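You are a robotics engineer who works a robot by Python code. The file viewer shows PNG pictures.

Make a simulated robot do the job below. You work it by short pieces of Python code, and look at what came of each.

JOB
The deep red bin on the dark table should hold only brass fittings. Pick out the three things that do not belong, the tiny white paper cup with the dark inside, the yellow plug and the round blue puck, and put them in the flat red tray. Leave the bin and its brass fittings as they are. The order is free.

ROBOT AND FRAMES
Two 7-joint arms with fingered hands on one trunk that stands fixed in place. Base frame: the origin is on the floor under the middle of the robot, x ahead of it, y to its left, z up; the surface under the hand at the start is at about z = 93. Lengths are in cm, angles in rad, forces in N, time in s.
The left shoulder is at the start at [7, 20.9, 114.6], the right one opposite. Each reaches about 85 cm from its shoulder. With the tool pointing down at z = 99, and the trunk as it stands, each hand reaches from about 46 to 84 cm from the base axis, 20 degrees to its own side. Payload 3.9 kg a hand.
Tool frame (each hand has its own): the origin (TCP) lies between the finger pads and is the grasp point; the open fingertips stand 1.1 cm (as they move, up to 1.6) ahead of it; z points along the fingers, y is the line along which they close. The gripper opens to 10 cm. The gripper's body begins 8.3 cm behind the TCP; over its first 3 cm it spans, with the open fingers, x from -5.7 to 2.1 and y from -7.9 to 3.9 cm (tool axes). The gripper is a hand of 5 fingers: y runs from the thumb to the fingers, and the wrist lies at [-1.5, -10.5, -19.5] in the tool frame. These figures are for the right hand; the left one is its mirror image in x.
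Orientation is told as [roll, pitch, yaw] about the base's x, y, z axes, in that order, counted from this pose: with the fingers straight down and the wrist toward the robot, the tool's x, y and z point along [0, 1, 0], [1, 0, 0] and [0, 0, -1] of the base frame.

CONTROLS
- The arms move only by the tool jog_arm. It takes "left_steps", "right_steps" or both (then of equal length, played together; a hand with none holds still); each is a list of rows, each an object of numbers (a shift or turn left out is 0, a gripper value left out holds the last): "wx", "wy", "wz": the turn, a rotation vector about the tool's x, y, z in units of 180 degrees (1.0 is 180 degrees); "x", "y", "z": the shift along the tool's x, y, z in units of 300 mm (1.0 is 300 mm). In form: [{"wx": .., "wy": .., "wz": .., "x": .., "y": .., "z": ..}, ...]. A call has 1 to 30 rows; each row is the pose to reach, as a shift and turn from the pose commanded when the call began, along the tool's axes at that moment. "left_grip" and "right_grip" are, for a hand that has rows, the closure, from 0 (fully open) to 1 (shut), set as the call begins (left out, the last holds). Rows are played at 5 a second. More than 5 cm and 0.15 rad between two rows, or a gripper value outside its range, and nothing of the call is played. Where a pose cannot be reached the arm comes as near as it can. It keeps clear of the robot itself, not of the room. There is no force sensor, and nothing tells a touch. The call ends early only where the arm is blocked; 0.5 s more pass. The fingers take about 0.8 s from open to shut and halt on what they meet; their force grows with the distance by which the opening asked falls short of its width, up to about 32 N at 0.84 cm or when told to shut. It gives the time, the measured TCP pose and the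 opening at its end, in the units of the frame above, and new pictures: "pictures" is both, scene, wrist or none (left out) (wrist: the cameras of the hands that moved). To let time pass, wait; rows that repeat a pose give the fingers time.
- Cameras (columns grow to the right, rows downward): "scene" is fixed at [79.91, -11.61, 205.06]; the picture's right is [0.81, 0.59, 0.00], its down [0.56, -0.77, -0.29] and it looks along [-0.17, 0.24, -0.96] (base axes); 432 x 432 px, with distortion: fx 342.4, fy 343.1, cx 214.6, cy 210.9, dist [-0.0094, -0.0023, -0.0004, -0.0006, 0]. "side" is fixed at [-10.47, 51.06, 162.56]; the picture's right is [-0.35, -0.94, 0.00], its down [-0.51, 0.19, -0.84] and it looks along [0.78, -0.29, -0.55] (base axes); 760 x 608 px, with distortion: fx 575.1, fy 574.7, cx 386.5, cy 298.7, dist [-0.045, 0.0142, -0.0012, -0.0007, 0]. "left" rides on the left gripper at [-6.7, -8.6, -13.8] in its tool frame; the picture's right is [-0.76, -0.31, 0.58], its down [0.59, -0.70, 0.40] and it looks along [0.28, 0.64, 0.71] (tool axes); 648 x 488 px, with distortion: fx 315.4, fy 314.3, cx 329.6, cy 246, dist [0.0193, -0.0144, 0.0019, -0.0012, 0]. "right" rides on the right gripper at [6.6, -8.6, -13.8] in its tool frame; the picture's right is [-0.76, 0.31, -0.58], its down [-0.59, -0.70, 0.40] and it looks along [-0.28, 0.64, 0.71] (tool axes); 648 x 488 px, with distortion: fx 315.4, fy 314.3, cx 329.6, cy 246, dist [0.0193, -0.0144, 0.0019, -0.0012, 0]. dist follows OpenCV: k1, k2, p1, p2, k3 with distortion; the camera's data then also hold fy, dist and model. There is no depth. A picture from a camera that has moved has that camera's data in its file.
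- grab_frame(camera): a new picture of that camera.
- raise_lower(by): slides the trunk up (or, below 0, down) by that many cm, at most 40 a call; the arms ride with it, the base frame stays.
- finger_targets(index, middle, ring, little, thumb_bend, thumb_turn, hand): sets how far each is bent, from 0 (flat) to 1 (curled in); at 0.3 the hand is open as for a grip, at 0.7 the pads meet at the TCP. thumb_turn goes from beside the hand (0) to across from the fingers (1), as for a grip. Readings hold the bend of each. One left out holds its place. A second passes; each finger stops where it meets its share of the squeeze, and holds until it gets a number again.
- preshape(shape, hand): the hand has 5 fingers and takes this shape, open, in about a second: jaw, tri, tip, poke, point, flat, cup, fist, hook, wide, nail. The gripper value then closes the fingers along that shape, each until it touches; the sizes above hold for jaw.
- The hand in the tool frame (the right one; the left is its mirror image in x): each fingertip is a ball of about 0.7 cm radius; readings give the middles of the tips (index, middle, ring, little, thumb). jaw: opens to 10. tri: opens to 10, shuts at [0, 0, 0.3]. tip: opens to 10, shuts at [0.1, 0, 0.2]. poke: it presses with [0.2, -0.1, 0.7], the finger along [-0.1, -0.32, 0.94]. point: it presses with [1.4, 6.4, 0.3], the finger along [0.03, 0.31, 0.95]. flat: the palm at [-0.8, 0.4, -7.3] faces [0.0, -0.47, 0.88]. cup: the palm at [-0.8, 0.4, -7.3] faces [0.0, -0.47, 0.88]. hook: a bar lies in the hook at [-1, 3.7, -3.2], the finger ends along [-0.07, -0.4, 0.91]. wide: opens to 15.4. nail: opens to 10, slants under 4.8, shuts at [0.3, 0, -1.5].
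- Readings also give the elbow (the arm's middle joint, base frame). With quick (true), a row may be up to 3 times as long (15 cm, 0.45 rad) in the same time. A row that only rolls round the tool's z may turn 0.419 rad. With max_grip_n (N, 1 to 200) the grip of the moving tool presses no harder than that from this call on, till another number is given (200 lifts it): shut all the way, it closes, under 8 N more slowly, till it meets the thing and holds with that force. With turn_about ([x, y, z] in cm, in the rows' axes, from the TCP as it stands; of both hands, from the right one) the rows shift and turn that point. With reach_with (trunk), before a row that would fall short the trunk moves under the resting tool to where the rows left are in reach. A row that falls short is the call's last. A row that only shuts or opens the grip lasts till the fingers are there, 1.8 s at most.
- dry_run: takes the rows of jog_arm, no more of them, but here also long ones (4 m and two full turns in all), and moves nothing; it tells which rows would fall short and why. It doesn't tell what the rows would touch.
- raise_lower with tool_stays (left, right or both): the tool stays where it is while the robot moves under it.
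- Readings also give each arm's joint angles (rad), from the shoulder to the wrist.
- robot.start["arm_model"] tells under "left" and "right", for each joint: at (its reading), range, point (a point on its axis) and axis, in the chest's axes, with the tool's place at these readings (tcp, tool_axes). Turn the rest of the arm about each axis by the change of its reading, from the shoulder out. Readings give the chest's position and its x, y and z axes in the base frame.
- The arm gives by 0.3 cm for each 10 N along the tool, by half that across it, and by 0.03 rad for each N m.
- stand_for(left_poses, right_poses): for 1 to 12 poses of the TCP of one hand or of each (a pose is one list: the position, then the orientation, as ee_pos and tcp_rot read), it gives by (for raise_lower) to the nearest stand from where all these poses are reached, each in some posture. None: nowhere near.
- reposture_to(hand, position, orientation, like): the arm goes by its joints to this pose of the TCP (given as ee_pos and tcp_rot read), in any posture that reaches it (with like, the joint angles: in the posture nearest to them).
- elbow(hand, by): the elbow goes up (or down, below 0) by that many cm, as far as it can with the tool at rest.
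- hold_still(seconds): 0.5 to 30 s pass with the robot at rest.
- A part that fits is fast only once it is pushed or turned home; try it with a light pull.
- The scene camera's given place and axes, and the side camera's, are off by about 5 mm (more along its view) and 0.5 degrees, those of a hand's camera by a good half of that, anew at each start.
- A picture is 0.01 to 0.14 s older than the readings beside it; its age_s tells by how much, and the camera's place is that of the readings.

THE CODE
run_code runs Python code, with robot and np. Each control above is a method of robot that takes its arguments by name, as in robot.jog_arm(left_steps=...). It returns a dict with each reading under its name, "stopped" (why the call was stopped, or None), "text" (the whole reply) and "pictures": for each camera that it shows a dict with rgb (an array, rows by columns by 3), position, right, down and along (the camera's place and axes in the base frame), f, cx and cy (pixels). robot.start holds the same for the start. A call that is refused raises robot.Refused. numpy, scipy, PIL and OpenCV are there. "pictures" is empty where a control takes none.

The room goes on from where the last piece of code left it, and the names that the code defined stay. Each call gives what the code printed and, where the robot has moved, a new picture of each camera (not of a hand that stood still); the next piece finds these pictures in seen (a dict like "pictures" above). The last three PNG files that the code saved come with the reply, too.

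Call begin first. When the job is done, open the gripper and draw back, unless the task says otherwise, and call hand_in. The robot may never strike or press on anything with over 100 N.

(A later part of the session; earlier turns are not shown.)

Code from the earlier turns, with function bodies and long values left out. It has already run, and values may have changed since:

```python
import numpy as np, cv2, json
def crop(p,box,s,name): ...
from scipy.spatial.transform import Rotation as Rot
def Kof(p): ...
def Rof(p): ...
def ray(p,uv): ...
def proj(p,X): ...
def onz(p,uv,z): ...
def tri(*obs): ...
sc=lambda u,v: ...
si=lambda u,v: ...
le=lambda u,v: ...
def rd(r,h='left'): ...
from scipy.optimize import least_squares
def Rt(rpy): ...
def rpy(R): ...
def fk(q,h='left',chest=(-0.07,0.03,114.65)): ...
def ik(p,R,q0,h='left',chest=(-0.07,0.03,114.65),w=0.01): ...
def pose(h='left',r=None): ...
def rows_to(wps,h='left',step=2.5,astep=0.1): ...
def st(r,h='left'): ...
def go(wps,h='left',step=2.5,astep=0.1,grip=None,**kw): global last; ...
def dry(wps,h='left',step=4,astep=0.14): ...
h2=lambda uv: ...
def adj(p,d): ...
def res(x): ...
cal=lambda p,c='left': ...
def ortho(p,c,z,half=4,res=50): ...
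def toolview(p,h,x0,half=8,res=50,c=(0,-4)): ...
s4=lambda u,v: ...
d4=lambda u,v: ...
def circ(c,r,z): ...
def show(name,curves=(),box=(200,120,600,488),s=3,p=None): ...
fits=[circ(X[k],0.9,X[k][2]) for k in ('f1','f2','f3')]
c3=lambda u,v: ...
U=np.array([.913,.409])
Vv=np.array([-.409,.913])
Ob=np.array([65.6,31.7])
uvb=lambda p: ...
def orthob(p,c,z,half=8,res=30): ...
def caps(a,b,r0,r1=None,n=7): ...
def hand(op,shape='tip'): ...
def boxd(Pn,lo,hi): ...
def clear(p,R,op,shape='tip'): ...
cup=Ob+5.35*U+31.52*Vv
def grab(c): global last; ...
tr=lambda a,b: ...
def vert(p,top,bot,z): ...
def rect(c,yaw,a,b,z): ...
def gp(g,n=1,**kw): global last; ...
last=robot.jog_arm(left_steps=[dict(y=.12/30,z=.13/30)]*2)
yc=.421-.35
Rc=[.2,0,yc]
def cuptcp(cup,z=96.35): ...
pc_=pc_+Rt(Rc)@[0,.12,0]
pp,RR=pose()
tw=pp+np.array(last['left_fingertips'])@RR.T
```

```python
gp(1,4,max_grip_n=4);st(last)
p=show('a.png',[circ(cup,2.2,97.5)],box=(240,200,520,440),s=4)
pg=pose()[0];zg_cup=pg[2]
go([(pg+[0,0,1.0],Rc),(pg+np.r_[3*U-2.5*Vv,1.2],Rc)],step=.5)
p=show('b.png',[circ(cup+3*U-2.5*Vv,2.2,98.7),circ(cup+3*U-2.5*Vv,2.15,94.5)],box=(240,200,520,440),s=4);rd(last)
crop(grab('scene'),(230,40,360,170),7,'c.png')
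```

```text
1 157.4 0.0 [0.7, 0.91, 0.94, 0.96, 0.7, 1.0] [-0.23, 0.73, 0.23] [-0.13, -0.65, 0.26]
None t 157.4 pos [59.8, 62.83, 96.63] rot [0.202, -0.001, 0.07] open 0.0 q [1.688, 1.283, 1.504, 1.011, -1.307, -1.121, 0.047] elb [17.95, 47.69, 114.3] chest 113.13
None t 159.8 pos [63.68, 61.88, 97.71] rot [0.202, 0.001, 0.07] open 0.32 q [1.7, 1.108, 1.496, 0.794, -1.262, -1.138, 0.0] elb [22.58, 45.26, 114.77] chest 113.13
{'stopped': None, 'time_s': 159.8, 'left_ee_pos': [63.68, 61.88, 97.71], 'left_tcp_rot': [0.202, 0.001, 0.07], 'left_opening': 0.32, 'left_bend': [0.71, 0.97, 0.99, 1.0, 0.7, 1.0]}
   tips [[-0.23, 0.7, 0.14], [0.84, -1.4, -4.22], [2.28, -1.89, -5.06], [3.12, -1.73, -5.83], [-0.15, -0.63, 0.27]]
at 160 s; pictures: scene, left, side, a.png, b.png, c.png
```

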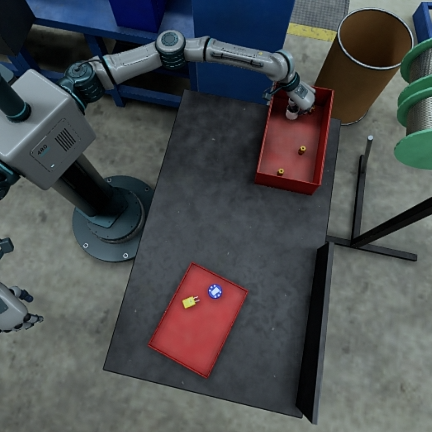

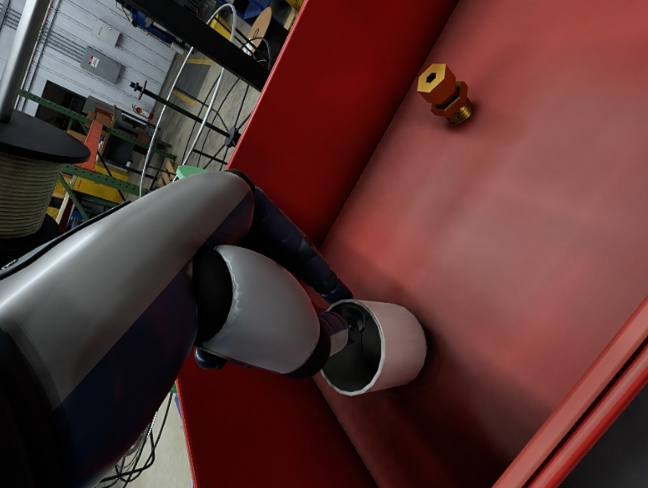

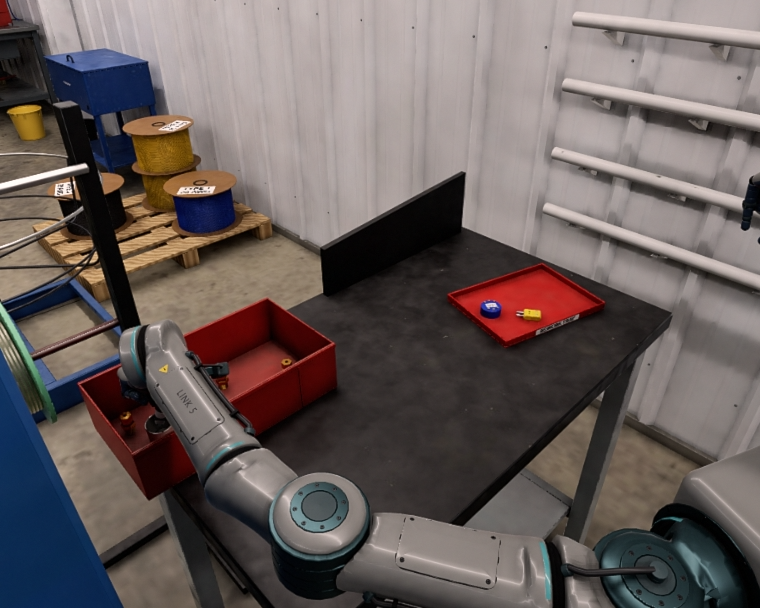

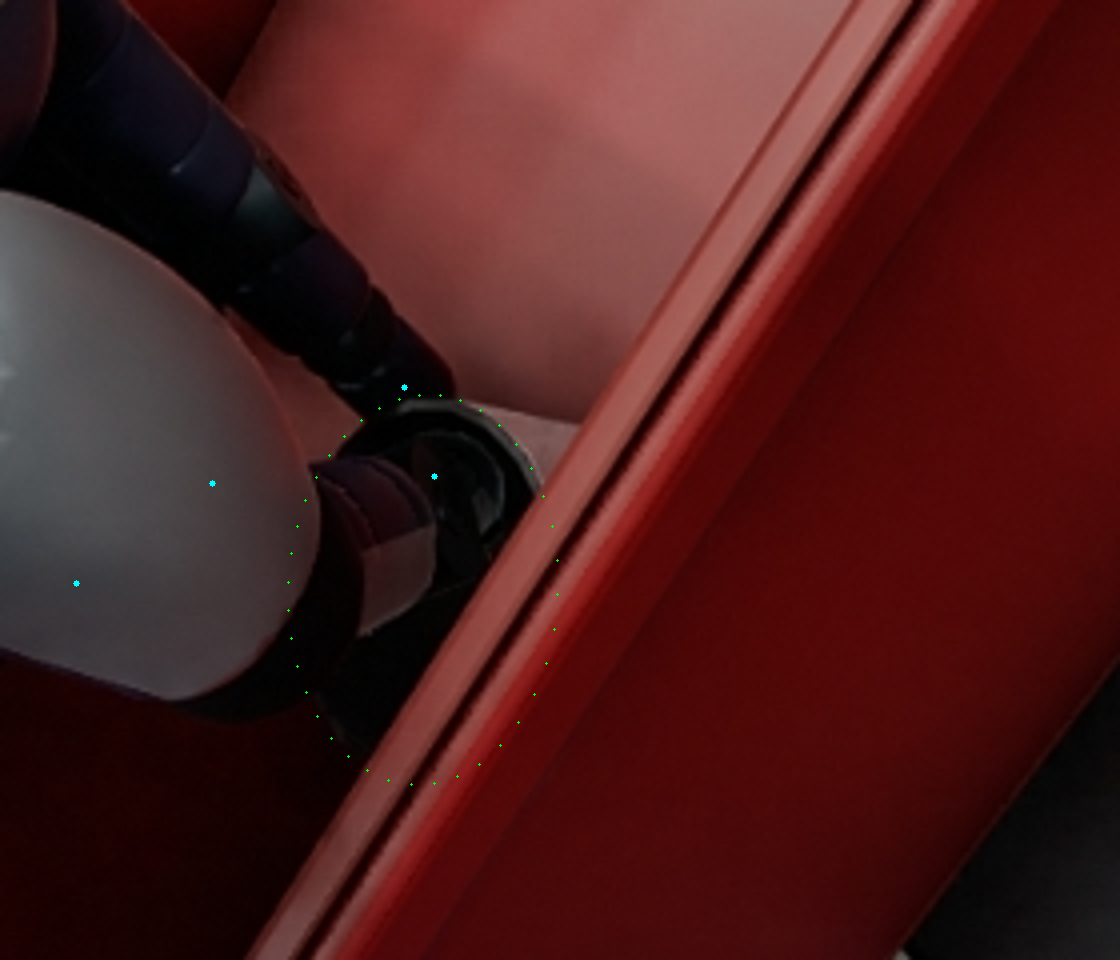

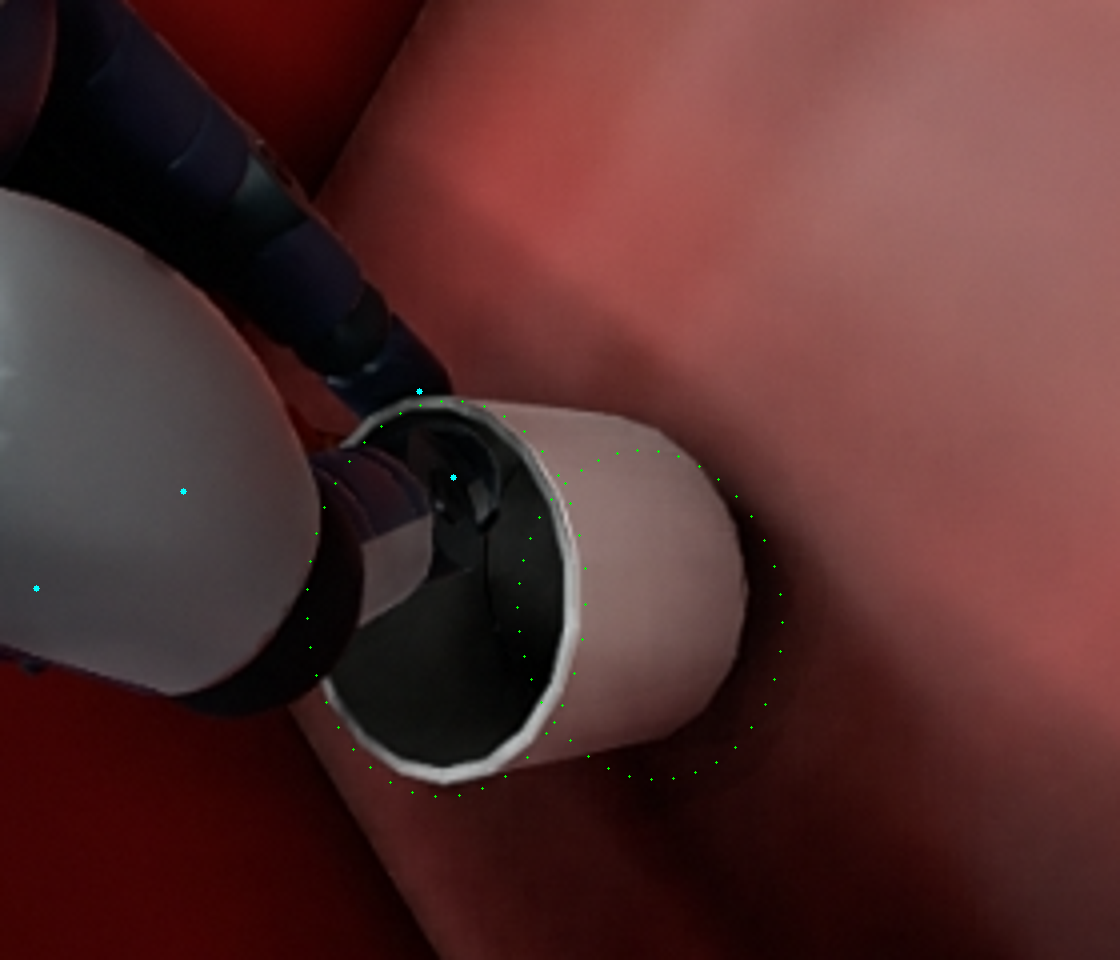

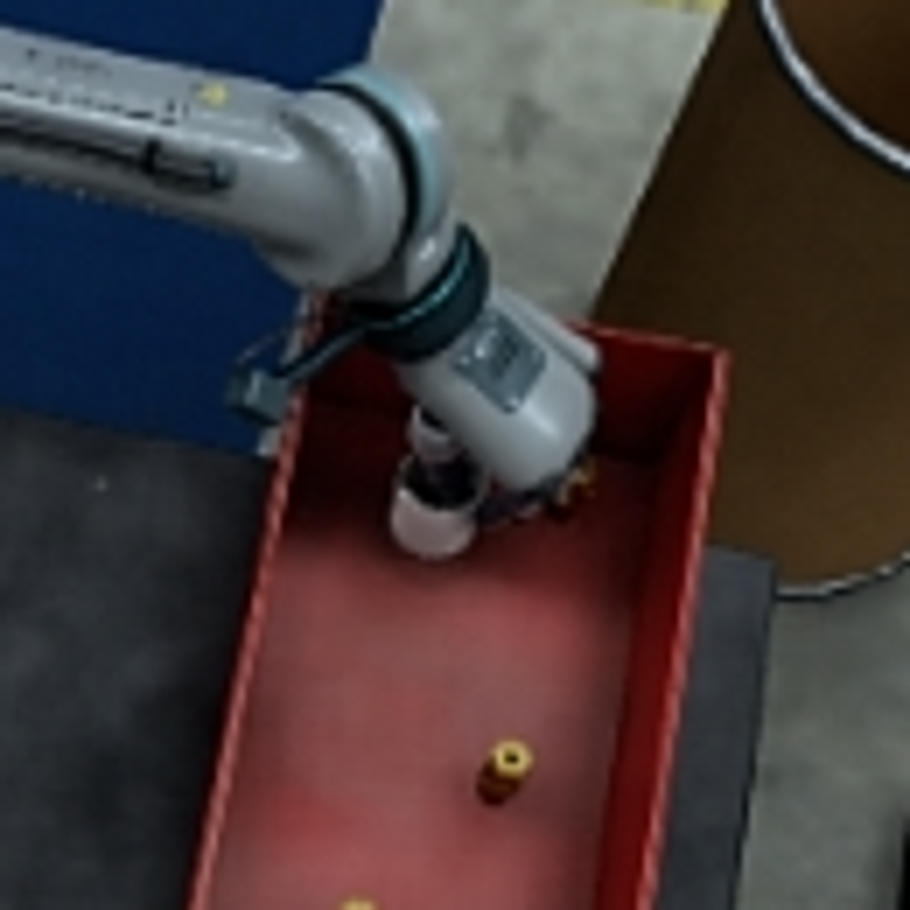

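```python
c4=lambda u,v:(240+(u+.5)/4-.5,200+(v+.5)/4-.5)
rimpts=[c4(*a) for a in [(345,442),(385,412),(435,396),(490,412),(533,452),(565,510),(580,580),(574,645),(548,715),(500,768),(445,785),(385,765),(335,715)]]
botpts=[c4(*a) for a in [(660,430),(710,478),(738,530),(748,588),(736,650),(700,708),(660,737)]]
pp,RR=pose()
def cupcurves(x,pp,RR,n=200):
    Rk=Rot.from_rotvec([x[3],x[4],0]).as_matrix();t=np.linspace(0,2*np.pi,n);C=np.c_[np.cos(t),np.sin(t),0*t]
    a=(2.2*C)@Rk.T+x[:3];b=(x[5]*C+[0,0,x[6]])@Rk.T+x[:3]
    return a@RR.T+pp,b@RR.T+pp
def f(x):
    a,b=cupcurves(x,pp,RR,1500);A,B=proj(p,a),proj(p,b)
    return np.r_[[np.linalg.norm(A-u,axis=1).min() for u in rimpts],[np.linalg.norm(B-u,axis=1).min() for u in botpts],(x[5]-2.15)*5,(x[6]-4.2)*5,(x[2]+.85)*2]
s2=least_squares(f,[0,-2.1,-.85,0,-.2,2.15,4.2],diff_step=None,x_scale=[1,1,1,.2,.2,1,1]);xc=s2.x;print(xc,s2.cost)
a,b=cupcurves(xc,pp,RR);ax=a.mean(0)-b.mean(0);print('axis',ax/np.linalg.norm(ax),'low',b[:,2].min(),'bottom c',b.mean(0),'tcp',pp)
go([(pp+[-.5,-.5,2.5],Rc)],step=.8)
last=robot.hold_still(seconds=4)
pp,RR=pose()
p=show('b.png',cupcurves(xc,pp,RR,40),box=(240,200,520,440),s=4);rd(last)
```

```text
[ 0.3  -2.09 -0.7  -0.11 -0.19  2.19  4.03] 2.485387934546114
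axis [-0.11 -0.02  0.99] low 94.21299510180843 bottom c [62.02 61.96 94.46] tcp [63.68 61.88 97.71]
None t 161.2 pos [63.12, 61.21, 100.41] rot [0.195, 0.002, 0.072] open 0.32 q [1.763, 1.133, 1.487, 0.845, -1.264, -1.203, 0.051] elb [21.59, 45.68, 115.73] chest 113.13
{'stopped': None, 'time_s': 165.2, 'left_ee_pos': [63.09, 61.25, 100.42], 'left_tcp_rot': [0.195, 0.002, 0.072], 'left_opening': 0.26, 'left_bend': [0.71, 0.97, 0.99, 1.0, 0.7, 1.0]}
   tips [[-0.17, 0.6, 0.18], [0.79, -1.37, -4.12], [2.28, -1.89, -5.06], [3.12, -1.73, -5.83], [-0.12, -0.71, 0.4]]
at 165 s; pictures: scene, left, side, b.png
```

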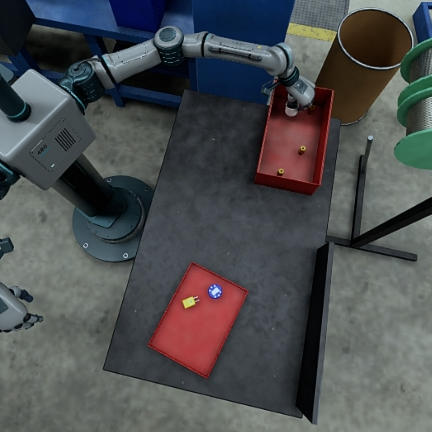

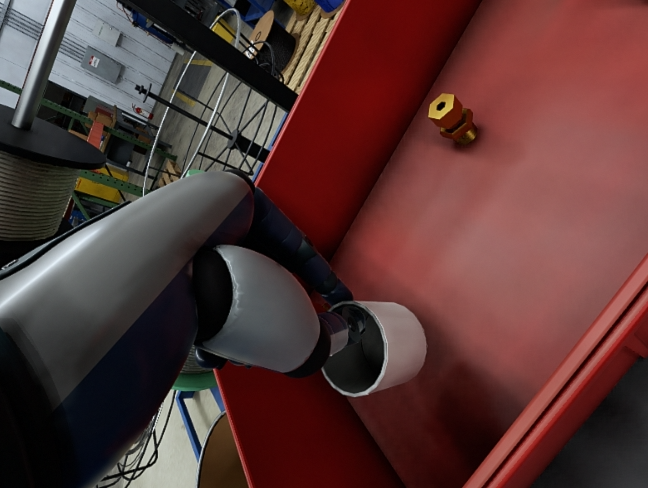

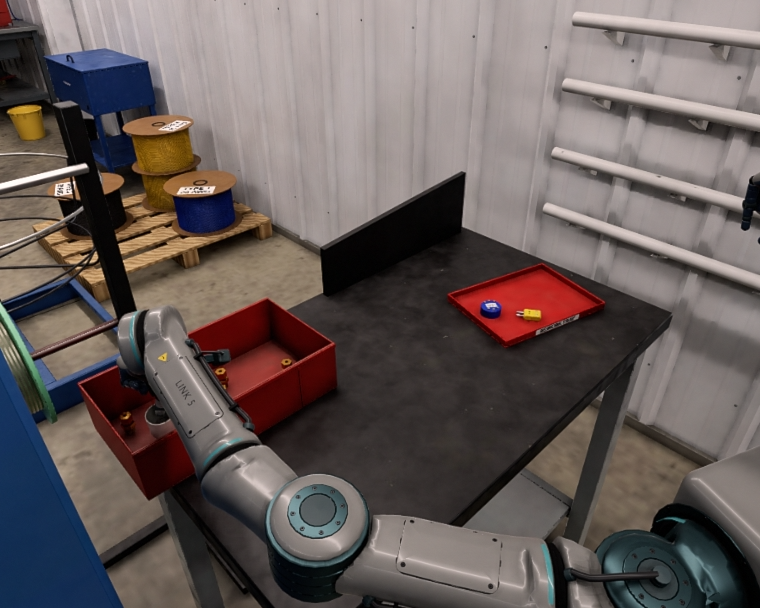

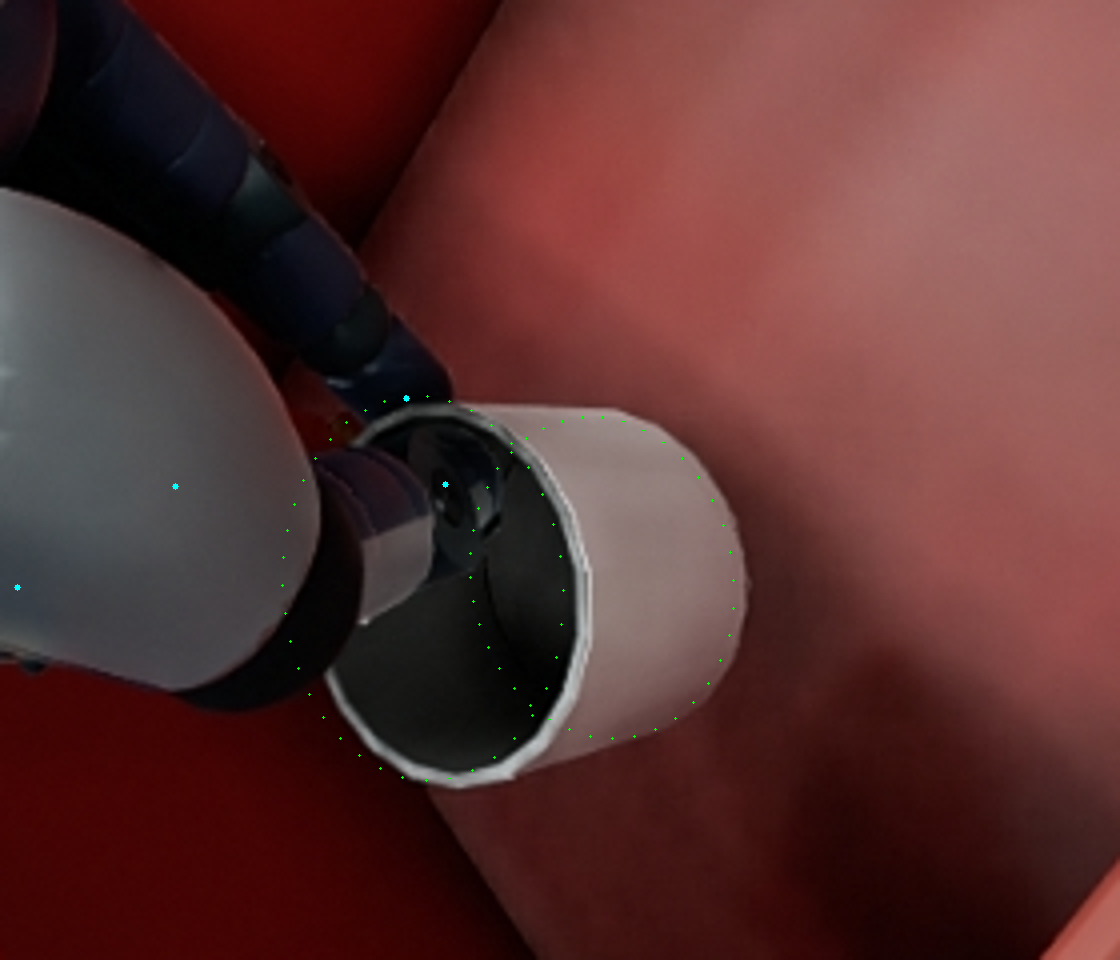

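```python
cup2=Ob+9.3*U+24.8*Vv;yc2=.25;Rc2=[.2,0.04,yc2]
t2=np.r_[cup2+2.0*np.array([np.cos(yc2),np.sin(yc2)]),96.65];print(cup2,t2,clear(t2,Rt(Rc2),2))
go([(t2+[0,0,2],Rc2)],step=1)
go([(t2,Rc2)]*2,step=.3)
p=show('a.png',[circ(cup2,2.2,97.5),circ(cup2,2.15,93.3)],box=(240,200,520,440),s=4);rd(last)
```

```text
[63.95 58.15] [65.89 58.64 96.65] {'near': 3.92, 'far': 4.22, 'left': 7.3, 'right': 14.87, 'f1': 4.45, 'f2': 6.16, 'f3': 14.89}
None t 166.5 pos [65.92, 58.66, 98.74] rot [0.202, 0.043, 0.251] open 0.26 q [1.728, 0.988, 1.468, 0.759, -1.388, -1.234, 0.335] elb [24.92, 43.5, 115.77] chest 113.11
None t 168.3 pos [65.91, 58.71, 96.54] rot [0.2, 0.04, 0.251] open 0.26 q [1.696, 1.0, 1.445, 0.778, -1.393, -1.18, 0.335] elb [24.91, 43.37, 115.2] chest 113.12
{'stopped': None, 'time_s': 168.3, 'left_ee_pos': [65.91, 58.71, 96.54], 'left_tcp_rot': [0.2, 0.04, 0.251], 'left_opening': 0.26, 'left_bend': [0.71, 0.97, 0.99, 1.0, 0.7, 1.0]}
   tips [[-0.17, 0.6, 0.18], [0.79, -1.37, -4.12], [2.28, -1.89, -5.06], [3.12, -1.73, -5.83], [-0.12, -0.71, 0.4]]
at 168 s; pictures: scene, left, side, a.png
```

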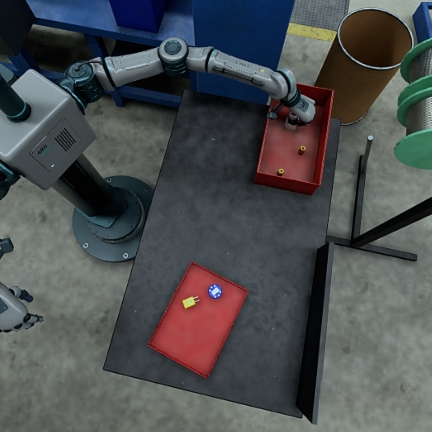

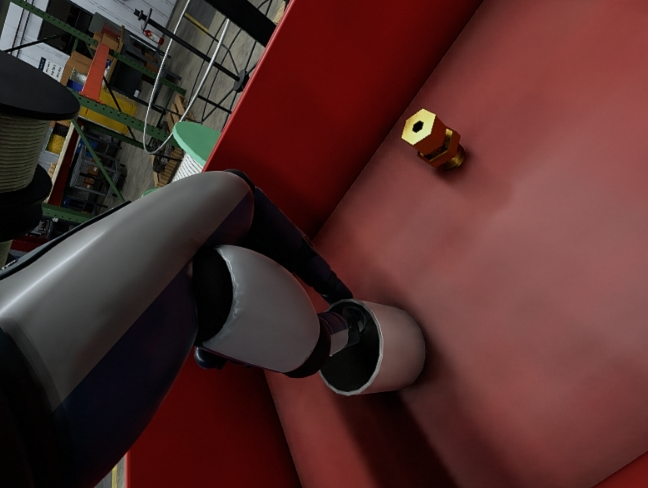

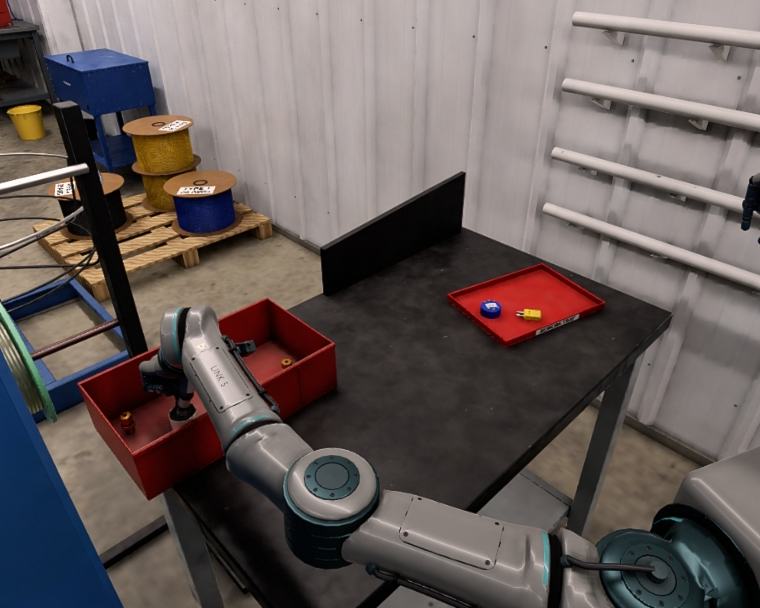

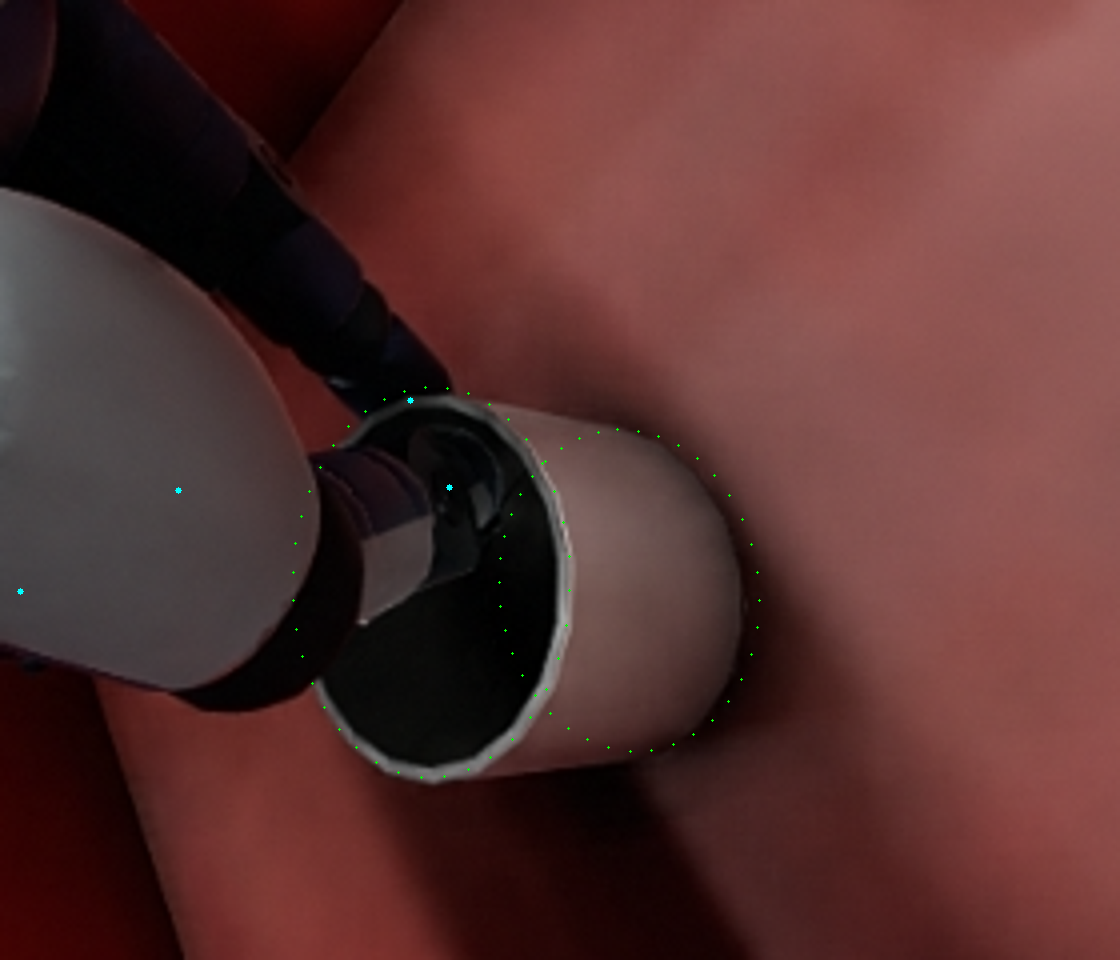

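```python
gp(.88,4)
p=show('a.png',[circ(cup2,2.2,97.5)],box=(240,200,520,440),s=4)
t=last['left_fingertips'];assert t[0][1]-t[4][1]>2.0
pp=pose()[0]
go([(pp+[0,0,3],Rc2)],step=.5)
Rk=[0,0,.42]
go([([*cup2,107.5],Rk)],step=1.5)
last=robot.preshape(shape='tri',hand='left')
gp(.38,3,max_grip_n=14)
p=show('b.png',[circ(cup2,2.2,97.5)]+fits);rd(last)
```

```text
0.88 170.0 1.13 [0.65, 0.91, 0.94, 0.96, 0.66, 1.0] [-0.07, 1.31, 0.34] [-0.09, -1.41, 0.35]
None t 171.6 pos [65.96, 58.65, 99.51] rot [0.2, 0.04, 0.251] open 1.13 q [1.754, 0.983, 1.443, 0.752, -1.368, -1.244, 0.332] elb [25.21, 43.15, 116.31] chest 113.11
None t 173.3 pos [64.02, 58.13, 107.44] rot [-0.003, -0.005, 0.42] open 1.13 q [1.915, 1.061, 1.478, 0.829, -1.299, -1.414, 0.588] elb [22.65, 44.45, 118.06] chest 112.74
0.38 176.0 6.17 [0.45, 0.45, 0.93, 0.95, 0.46, 1.0] [-0.88, 3.77, 0.42] [0.03, -3.91, 0.26]
{'stopped': None, 'time_s': 176.0, 'left_ee_pos': [63.99, 58.12, 107.41], 'left_tcp_rot': [-0.002, -0.005, 0.42], 'left_opening': 6.17, 'left_bend': [0.45, 0.45, 0.93, 0.95, 0.46, 1.0]}
   tips [[-0.88, 3.77, 0.42], [0.91, 3.89, 0.4], [2.36, -1.59, -4.12], [3.32, -1.59, -4.89], [0.03, -3.91, 0.26]]
at 176 s; pictures: scene, left, side, a.png, b.png
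```

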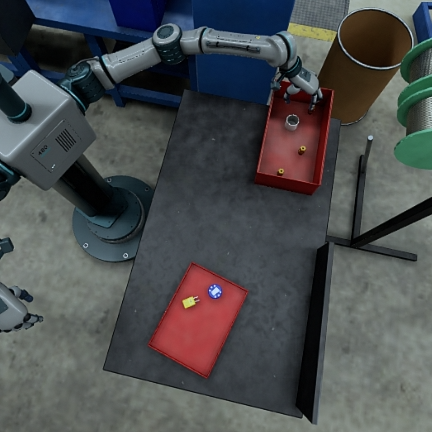

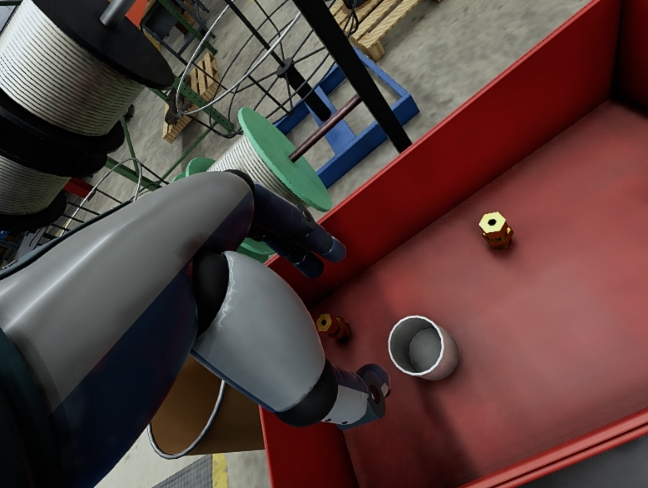

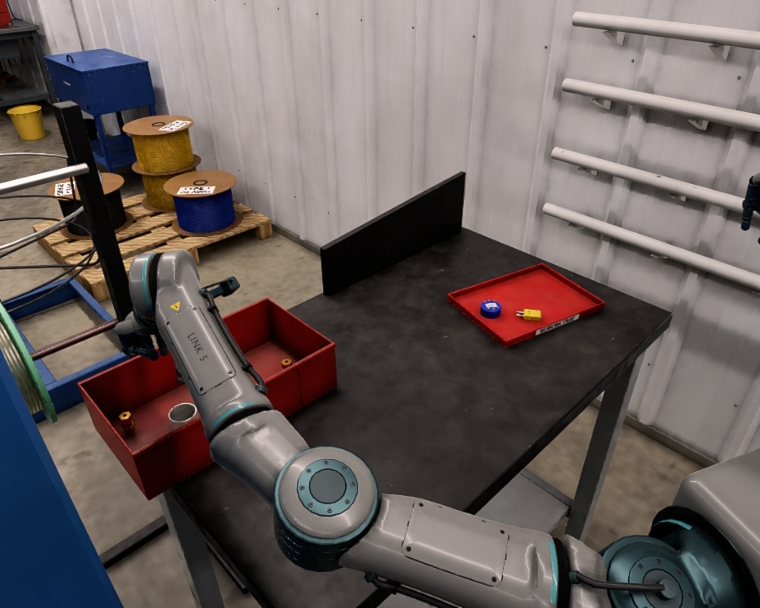

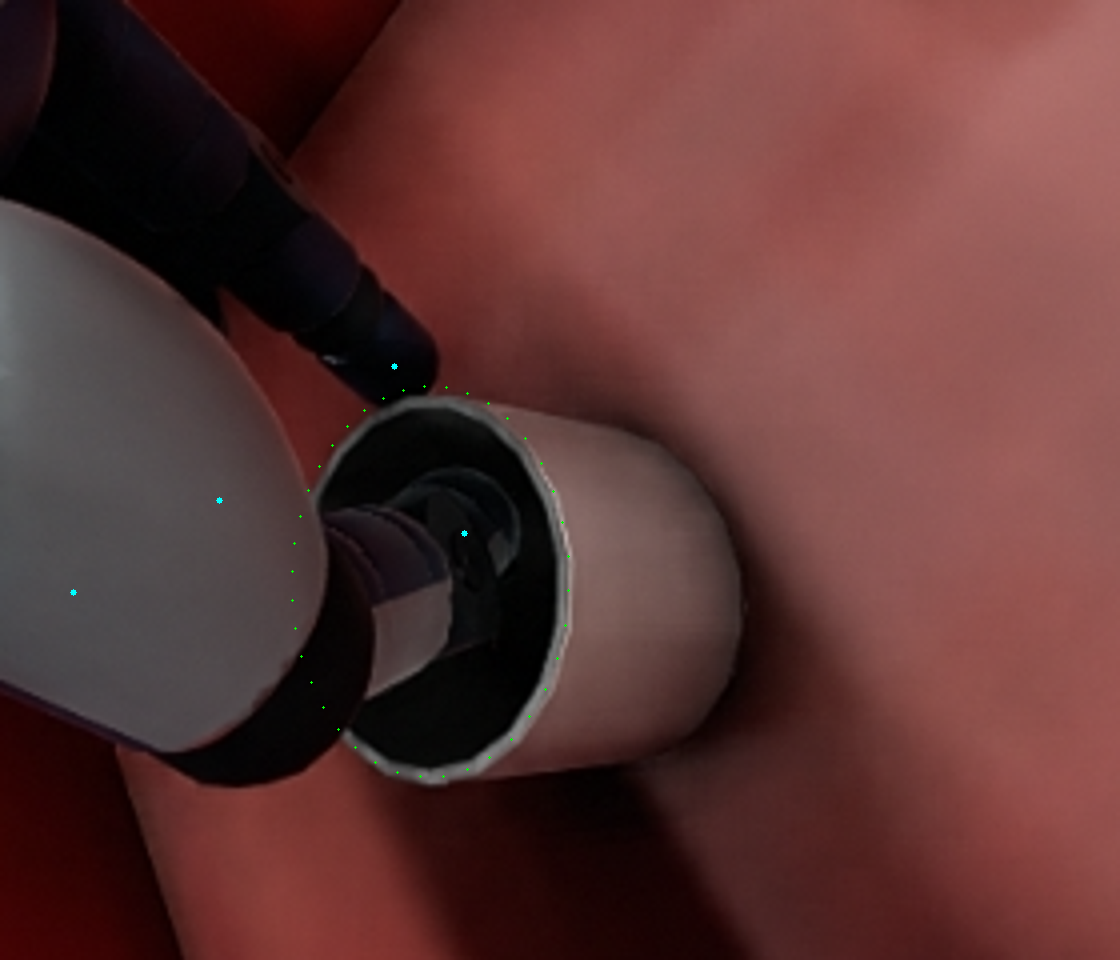

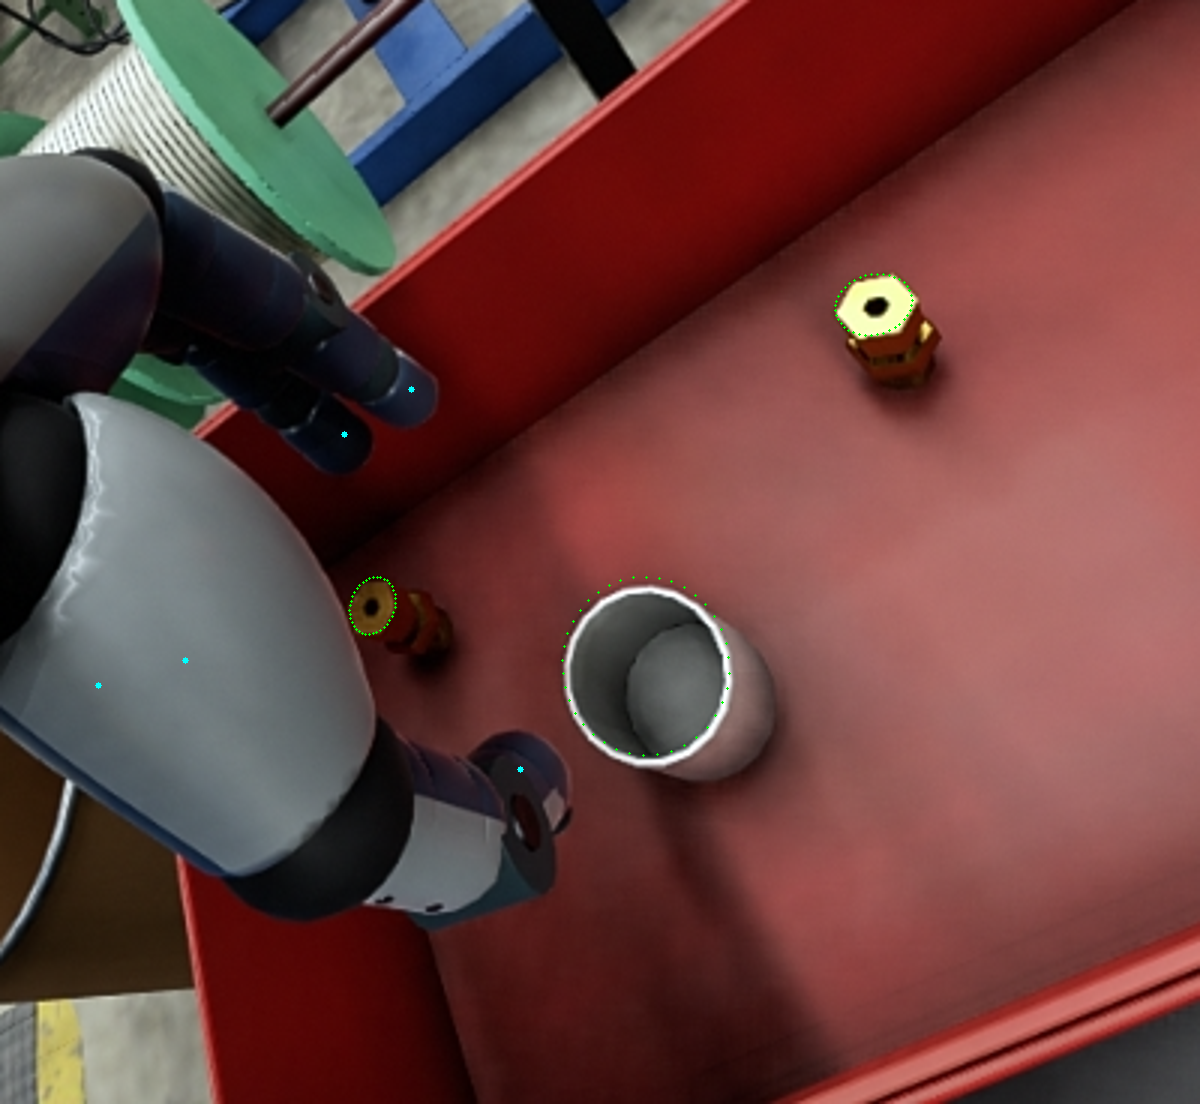

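```python
cup3=onz(p,c3(648,676),97.5)[:2];print(cup3,clear(np.r_[cup3,96.2],Rt(Rk),6.4,'tri'))
go([([*cup3,100],Rk)],step=1.2)
p=show('a.png',[circ(cup3,2.2,97.5)]+fits)
```

```text
[63.59 58.  ] {'near': 2.15, 'far': 5.99, 'left': 5.02, 'right': 16.58, 'f1': 3.82, 'f2': 7.12, 'f3': 16.9}
None t 177.9 pos [63.33, 58.03, 100.0] rot [-0.005, 0.005, 0.42] open 6.19 q [1.826, 1.155, 1.395, 0.976, -1.335, -1.237, 0.613] elb [20.92, 45.99, 116.04] chest 112.74
at 178 s; pictures: scene, left, side, a.png
```

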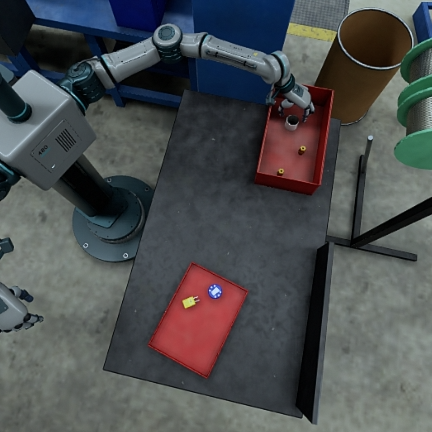

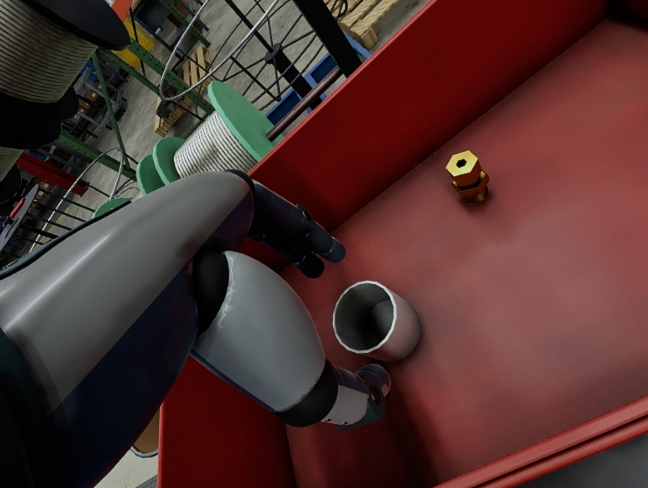

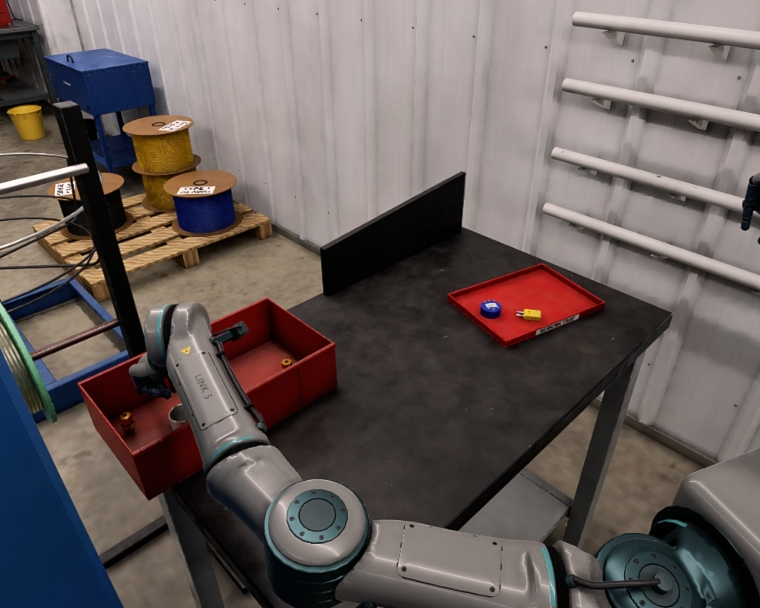

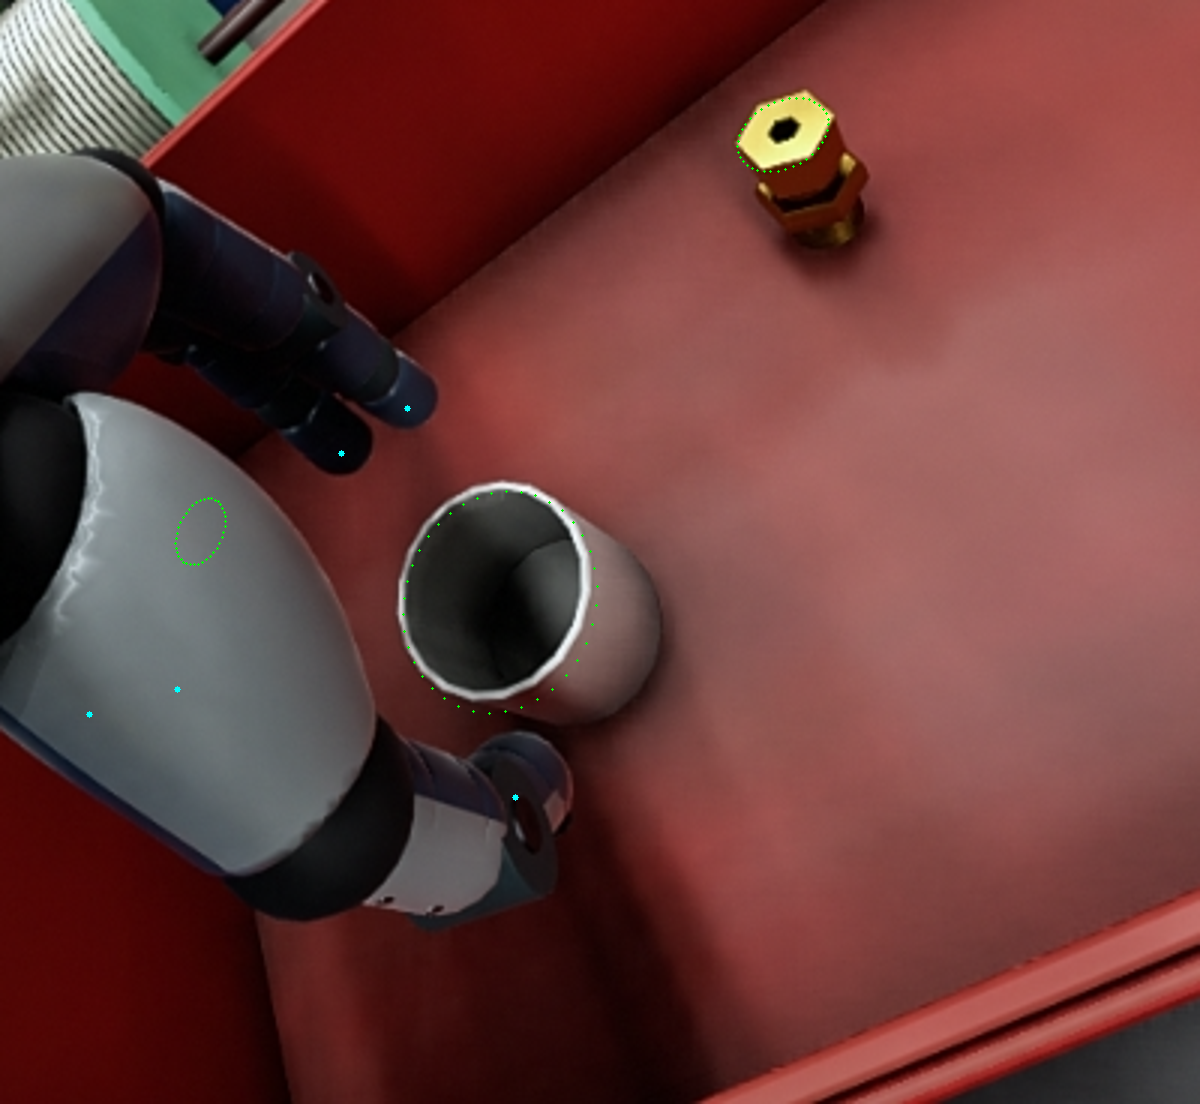

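```python
cup3=(cup3+onz(p,c3(495,591),97.5)[:2])/2;print(cup3)
go([([*cup3,96.2],Rk)]*2,step=.5)
p=show('a.png',[circ(cup3,2.2,97.5)],box=(240,200,520,440),s=4)
gp(1,5,max_grip_n=4);rd(last)
p=show('b.png',[circ(cup3,2.2,97.5)],box=(240,200,520,440),s=4)
pg=pose()[0];zg_cup=pg[2]
go([(pg+[0,0,1.5],Rk)],step=.5)
p=show('c.png',[circ(cup3,2.2,99)],box=(240,200,520,440),s=4);rd(last)
```

```text
[63.65 57.99]
None t 179.8 pos [63.8, 58.12, 96.31] rot [0.007, -0.005, 0.417] open 6.19 q [1.768, 1.162, 1.372, 0.993, -1.37, -1.141, 0.606] elb [21.07, 46.46, 114.69] chest 112.38
1 182.0 3.49 [0.59, 0.59, 0.97, 0.99, 0.55, 1.0] [-0.93, 2.13, 0.39] [0.0, -3.08, 0.3]
{'stopped': None, 'time_s': 182.0, 'left_ee_pos': [63.78, 58.12, 96.31], 'left_tcp_rot': [0.008, -0.004, 0.42], 'left_opening': 3.49, 'left_bend': [0.59, 0.59, 0.97, 0.99, 0.55, 1.0]}
   tips [[-0.93, 2.13, 0.39], [0.93, 2.19, 0.38], [2.32, -1.75, -4.69], [3.27, -1.68, -5.41], [0.0, -3.08, 0.3]]
None t 183.0 pos [63.79, 58.02, 97.81] rot [-0.005, 0.004, 0.419] open 3.49 q [1.796, 1.152, 1.379, 0.97, -1.339, -1.185, 0.599] elb [21.18, 46.02, 115.1] chest 112.38
{'stopped': None, 'time_s': 183.0, 'left_ee_pos': [63.79, 58.02, 97.81], 'left_tcp_rot': [-0.005, 0.004, 0.419], 'left_opening': 3.49, 'left_bend': [0.59, 0.59, 0.98, 1.0, 0.55, 1.0]}
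   tips [[-0.93, 2.13, 0.39], [0.93, 2.19, 0.38], [2.27, -1.78, -4.79], [3.35, -1.66, -5.45], [0.0, -3.08, 0.3]]
at 183 s; pictures: scene, left, side, a.png, b.png, c.png
```

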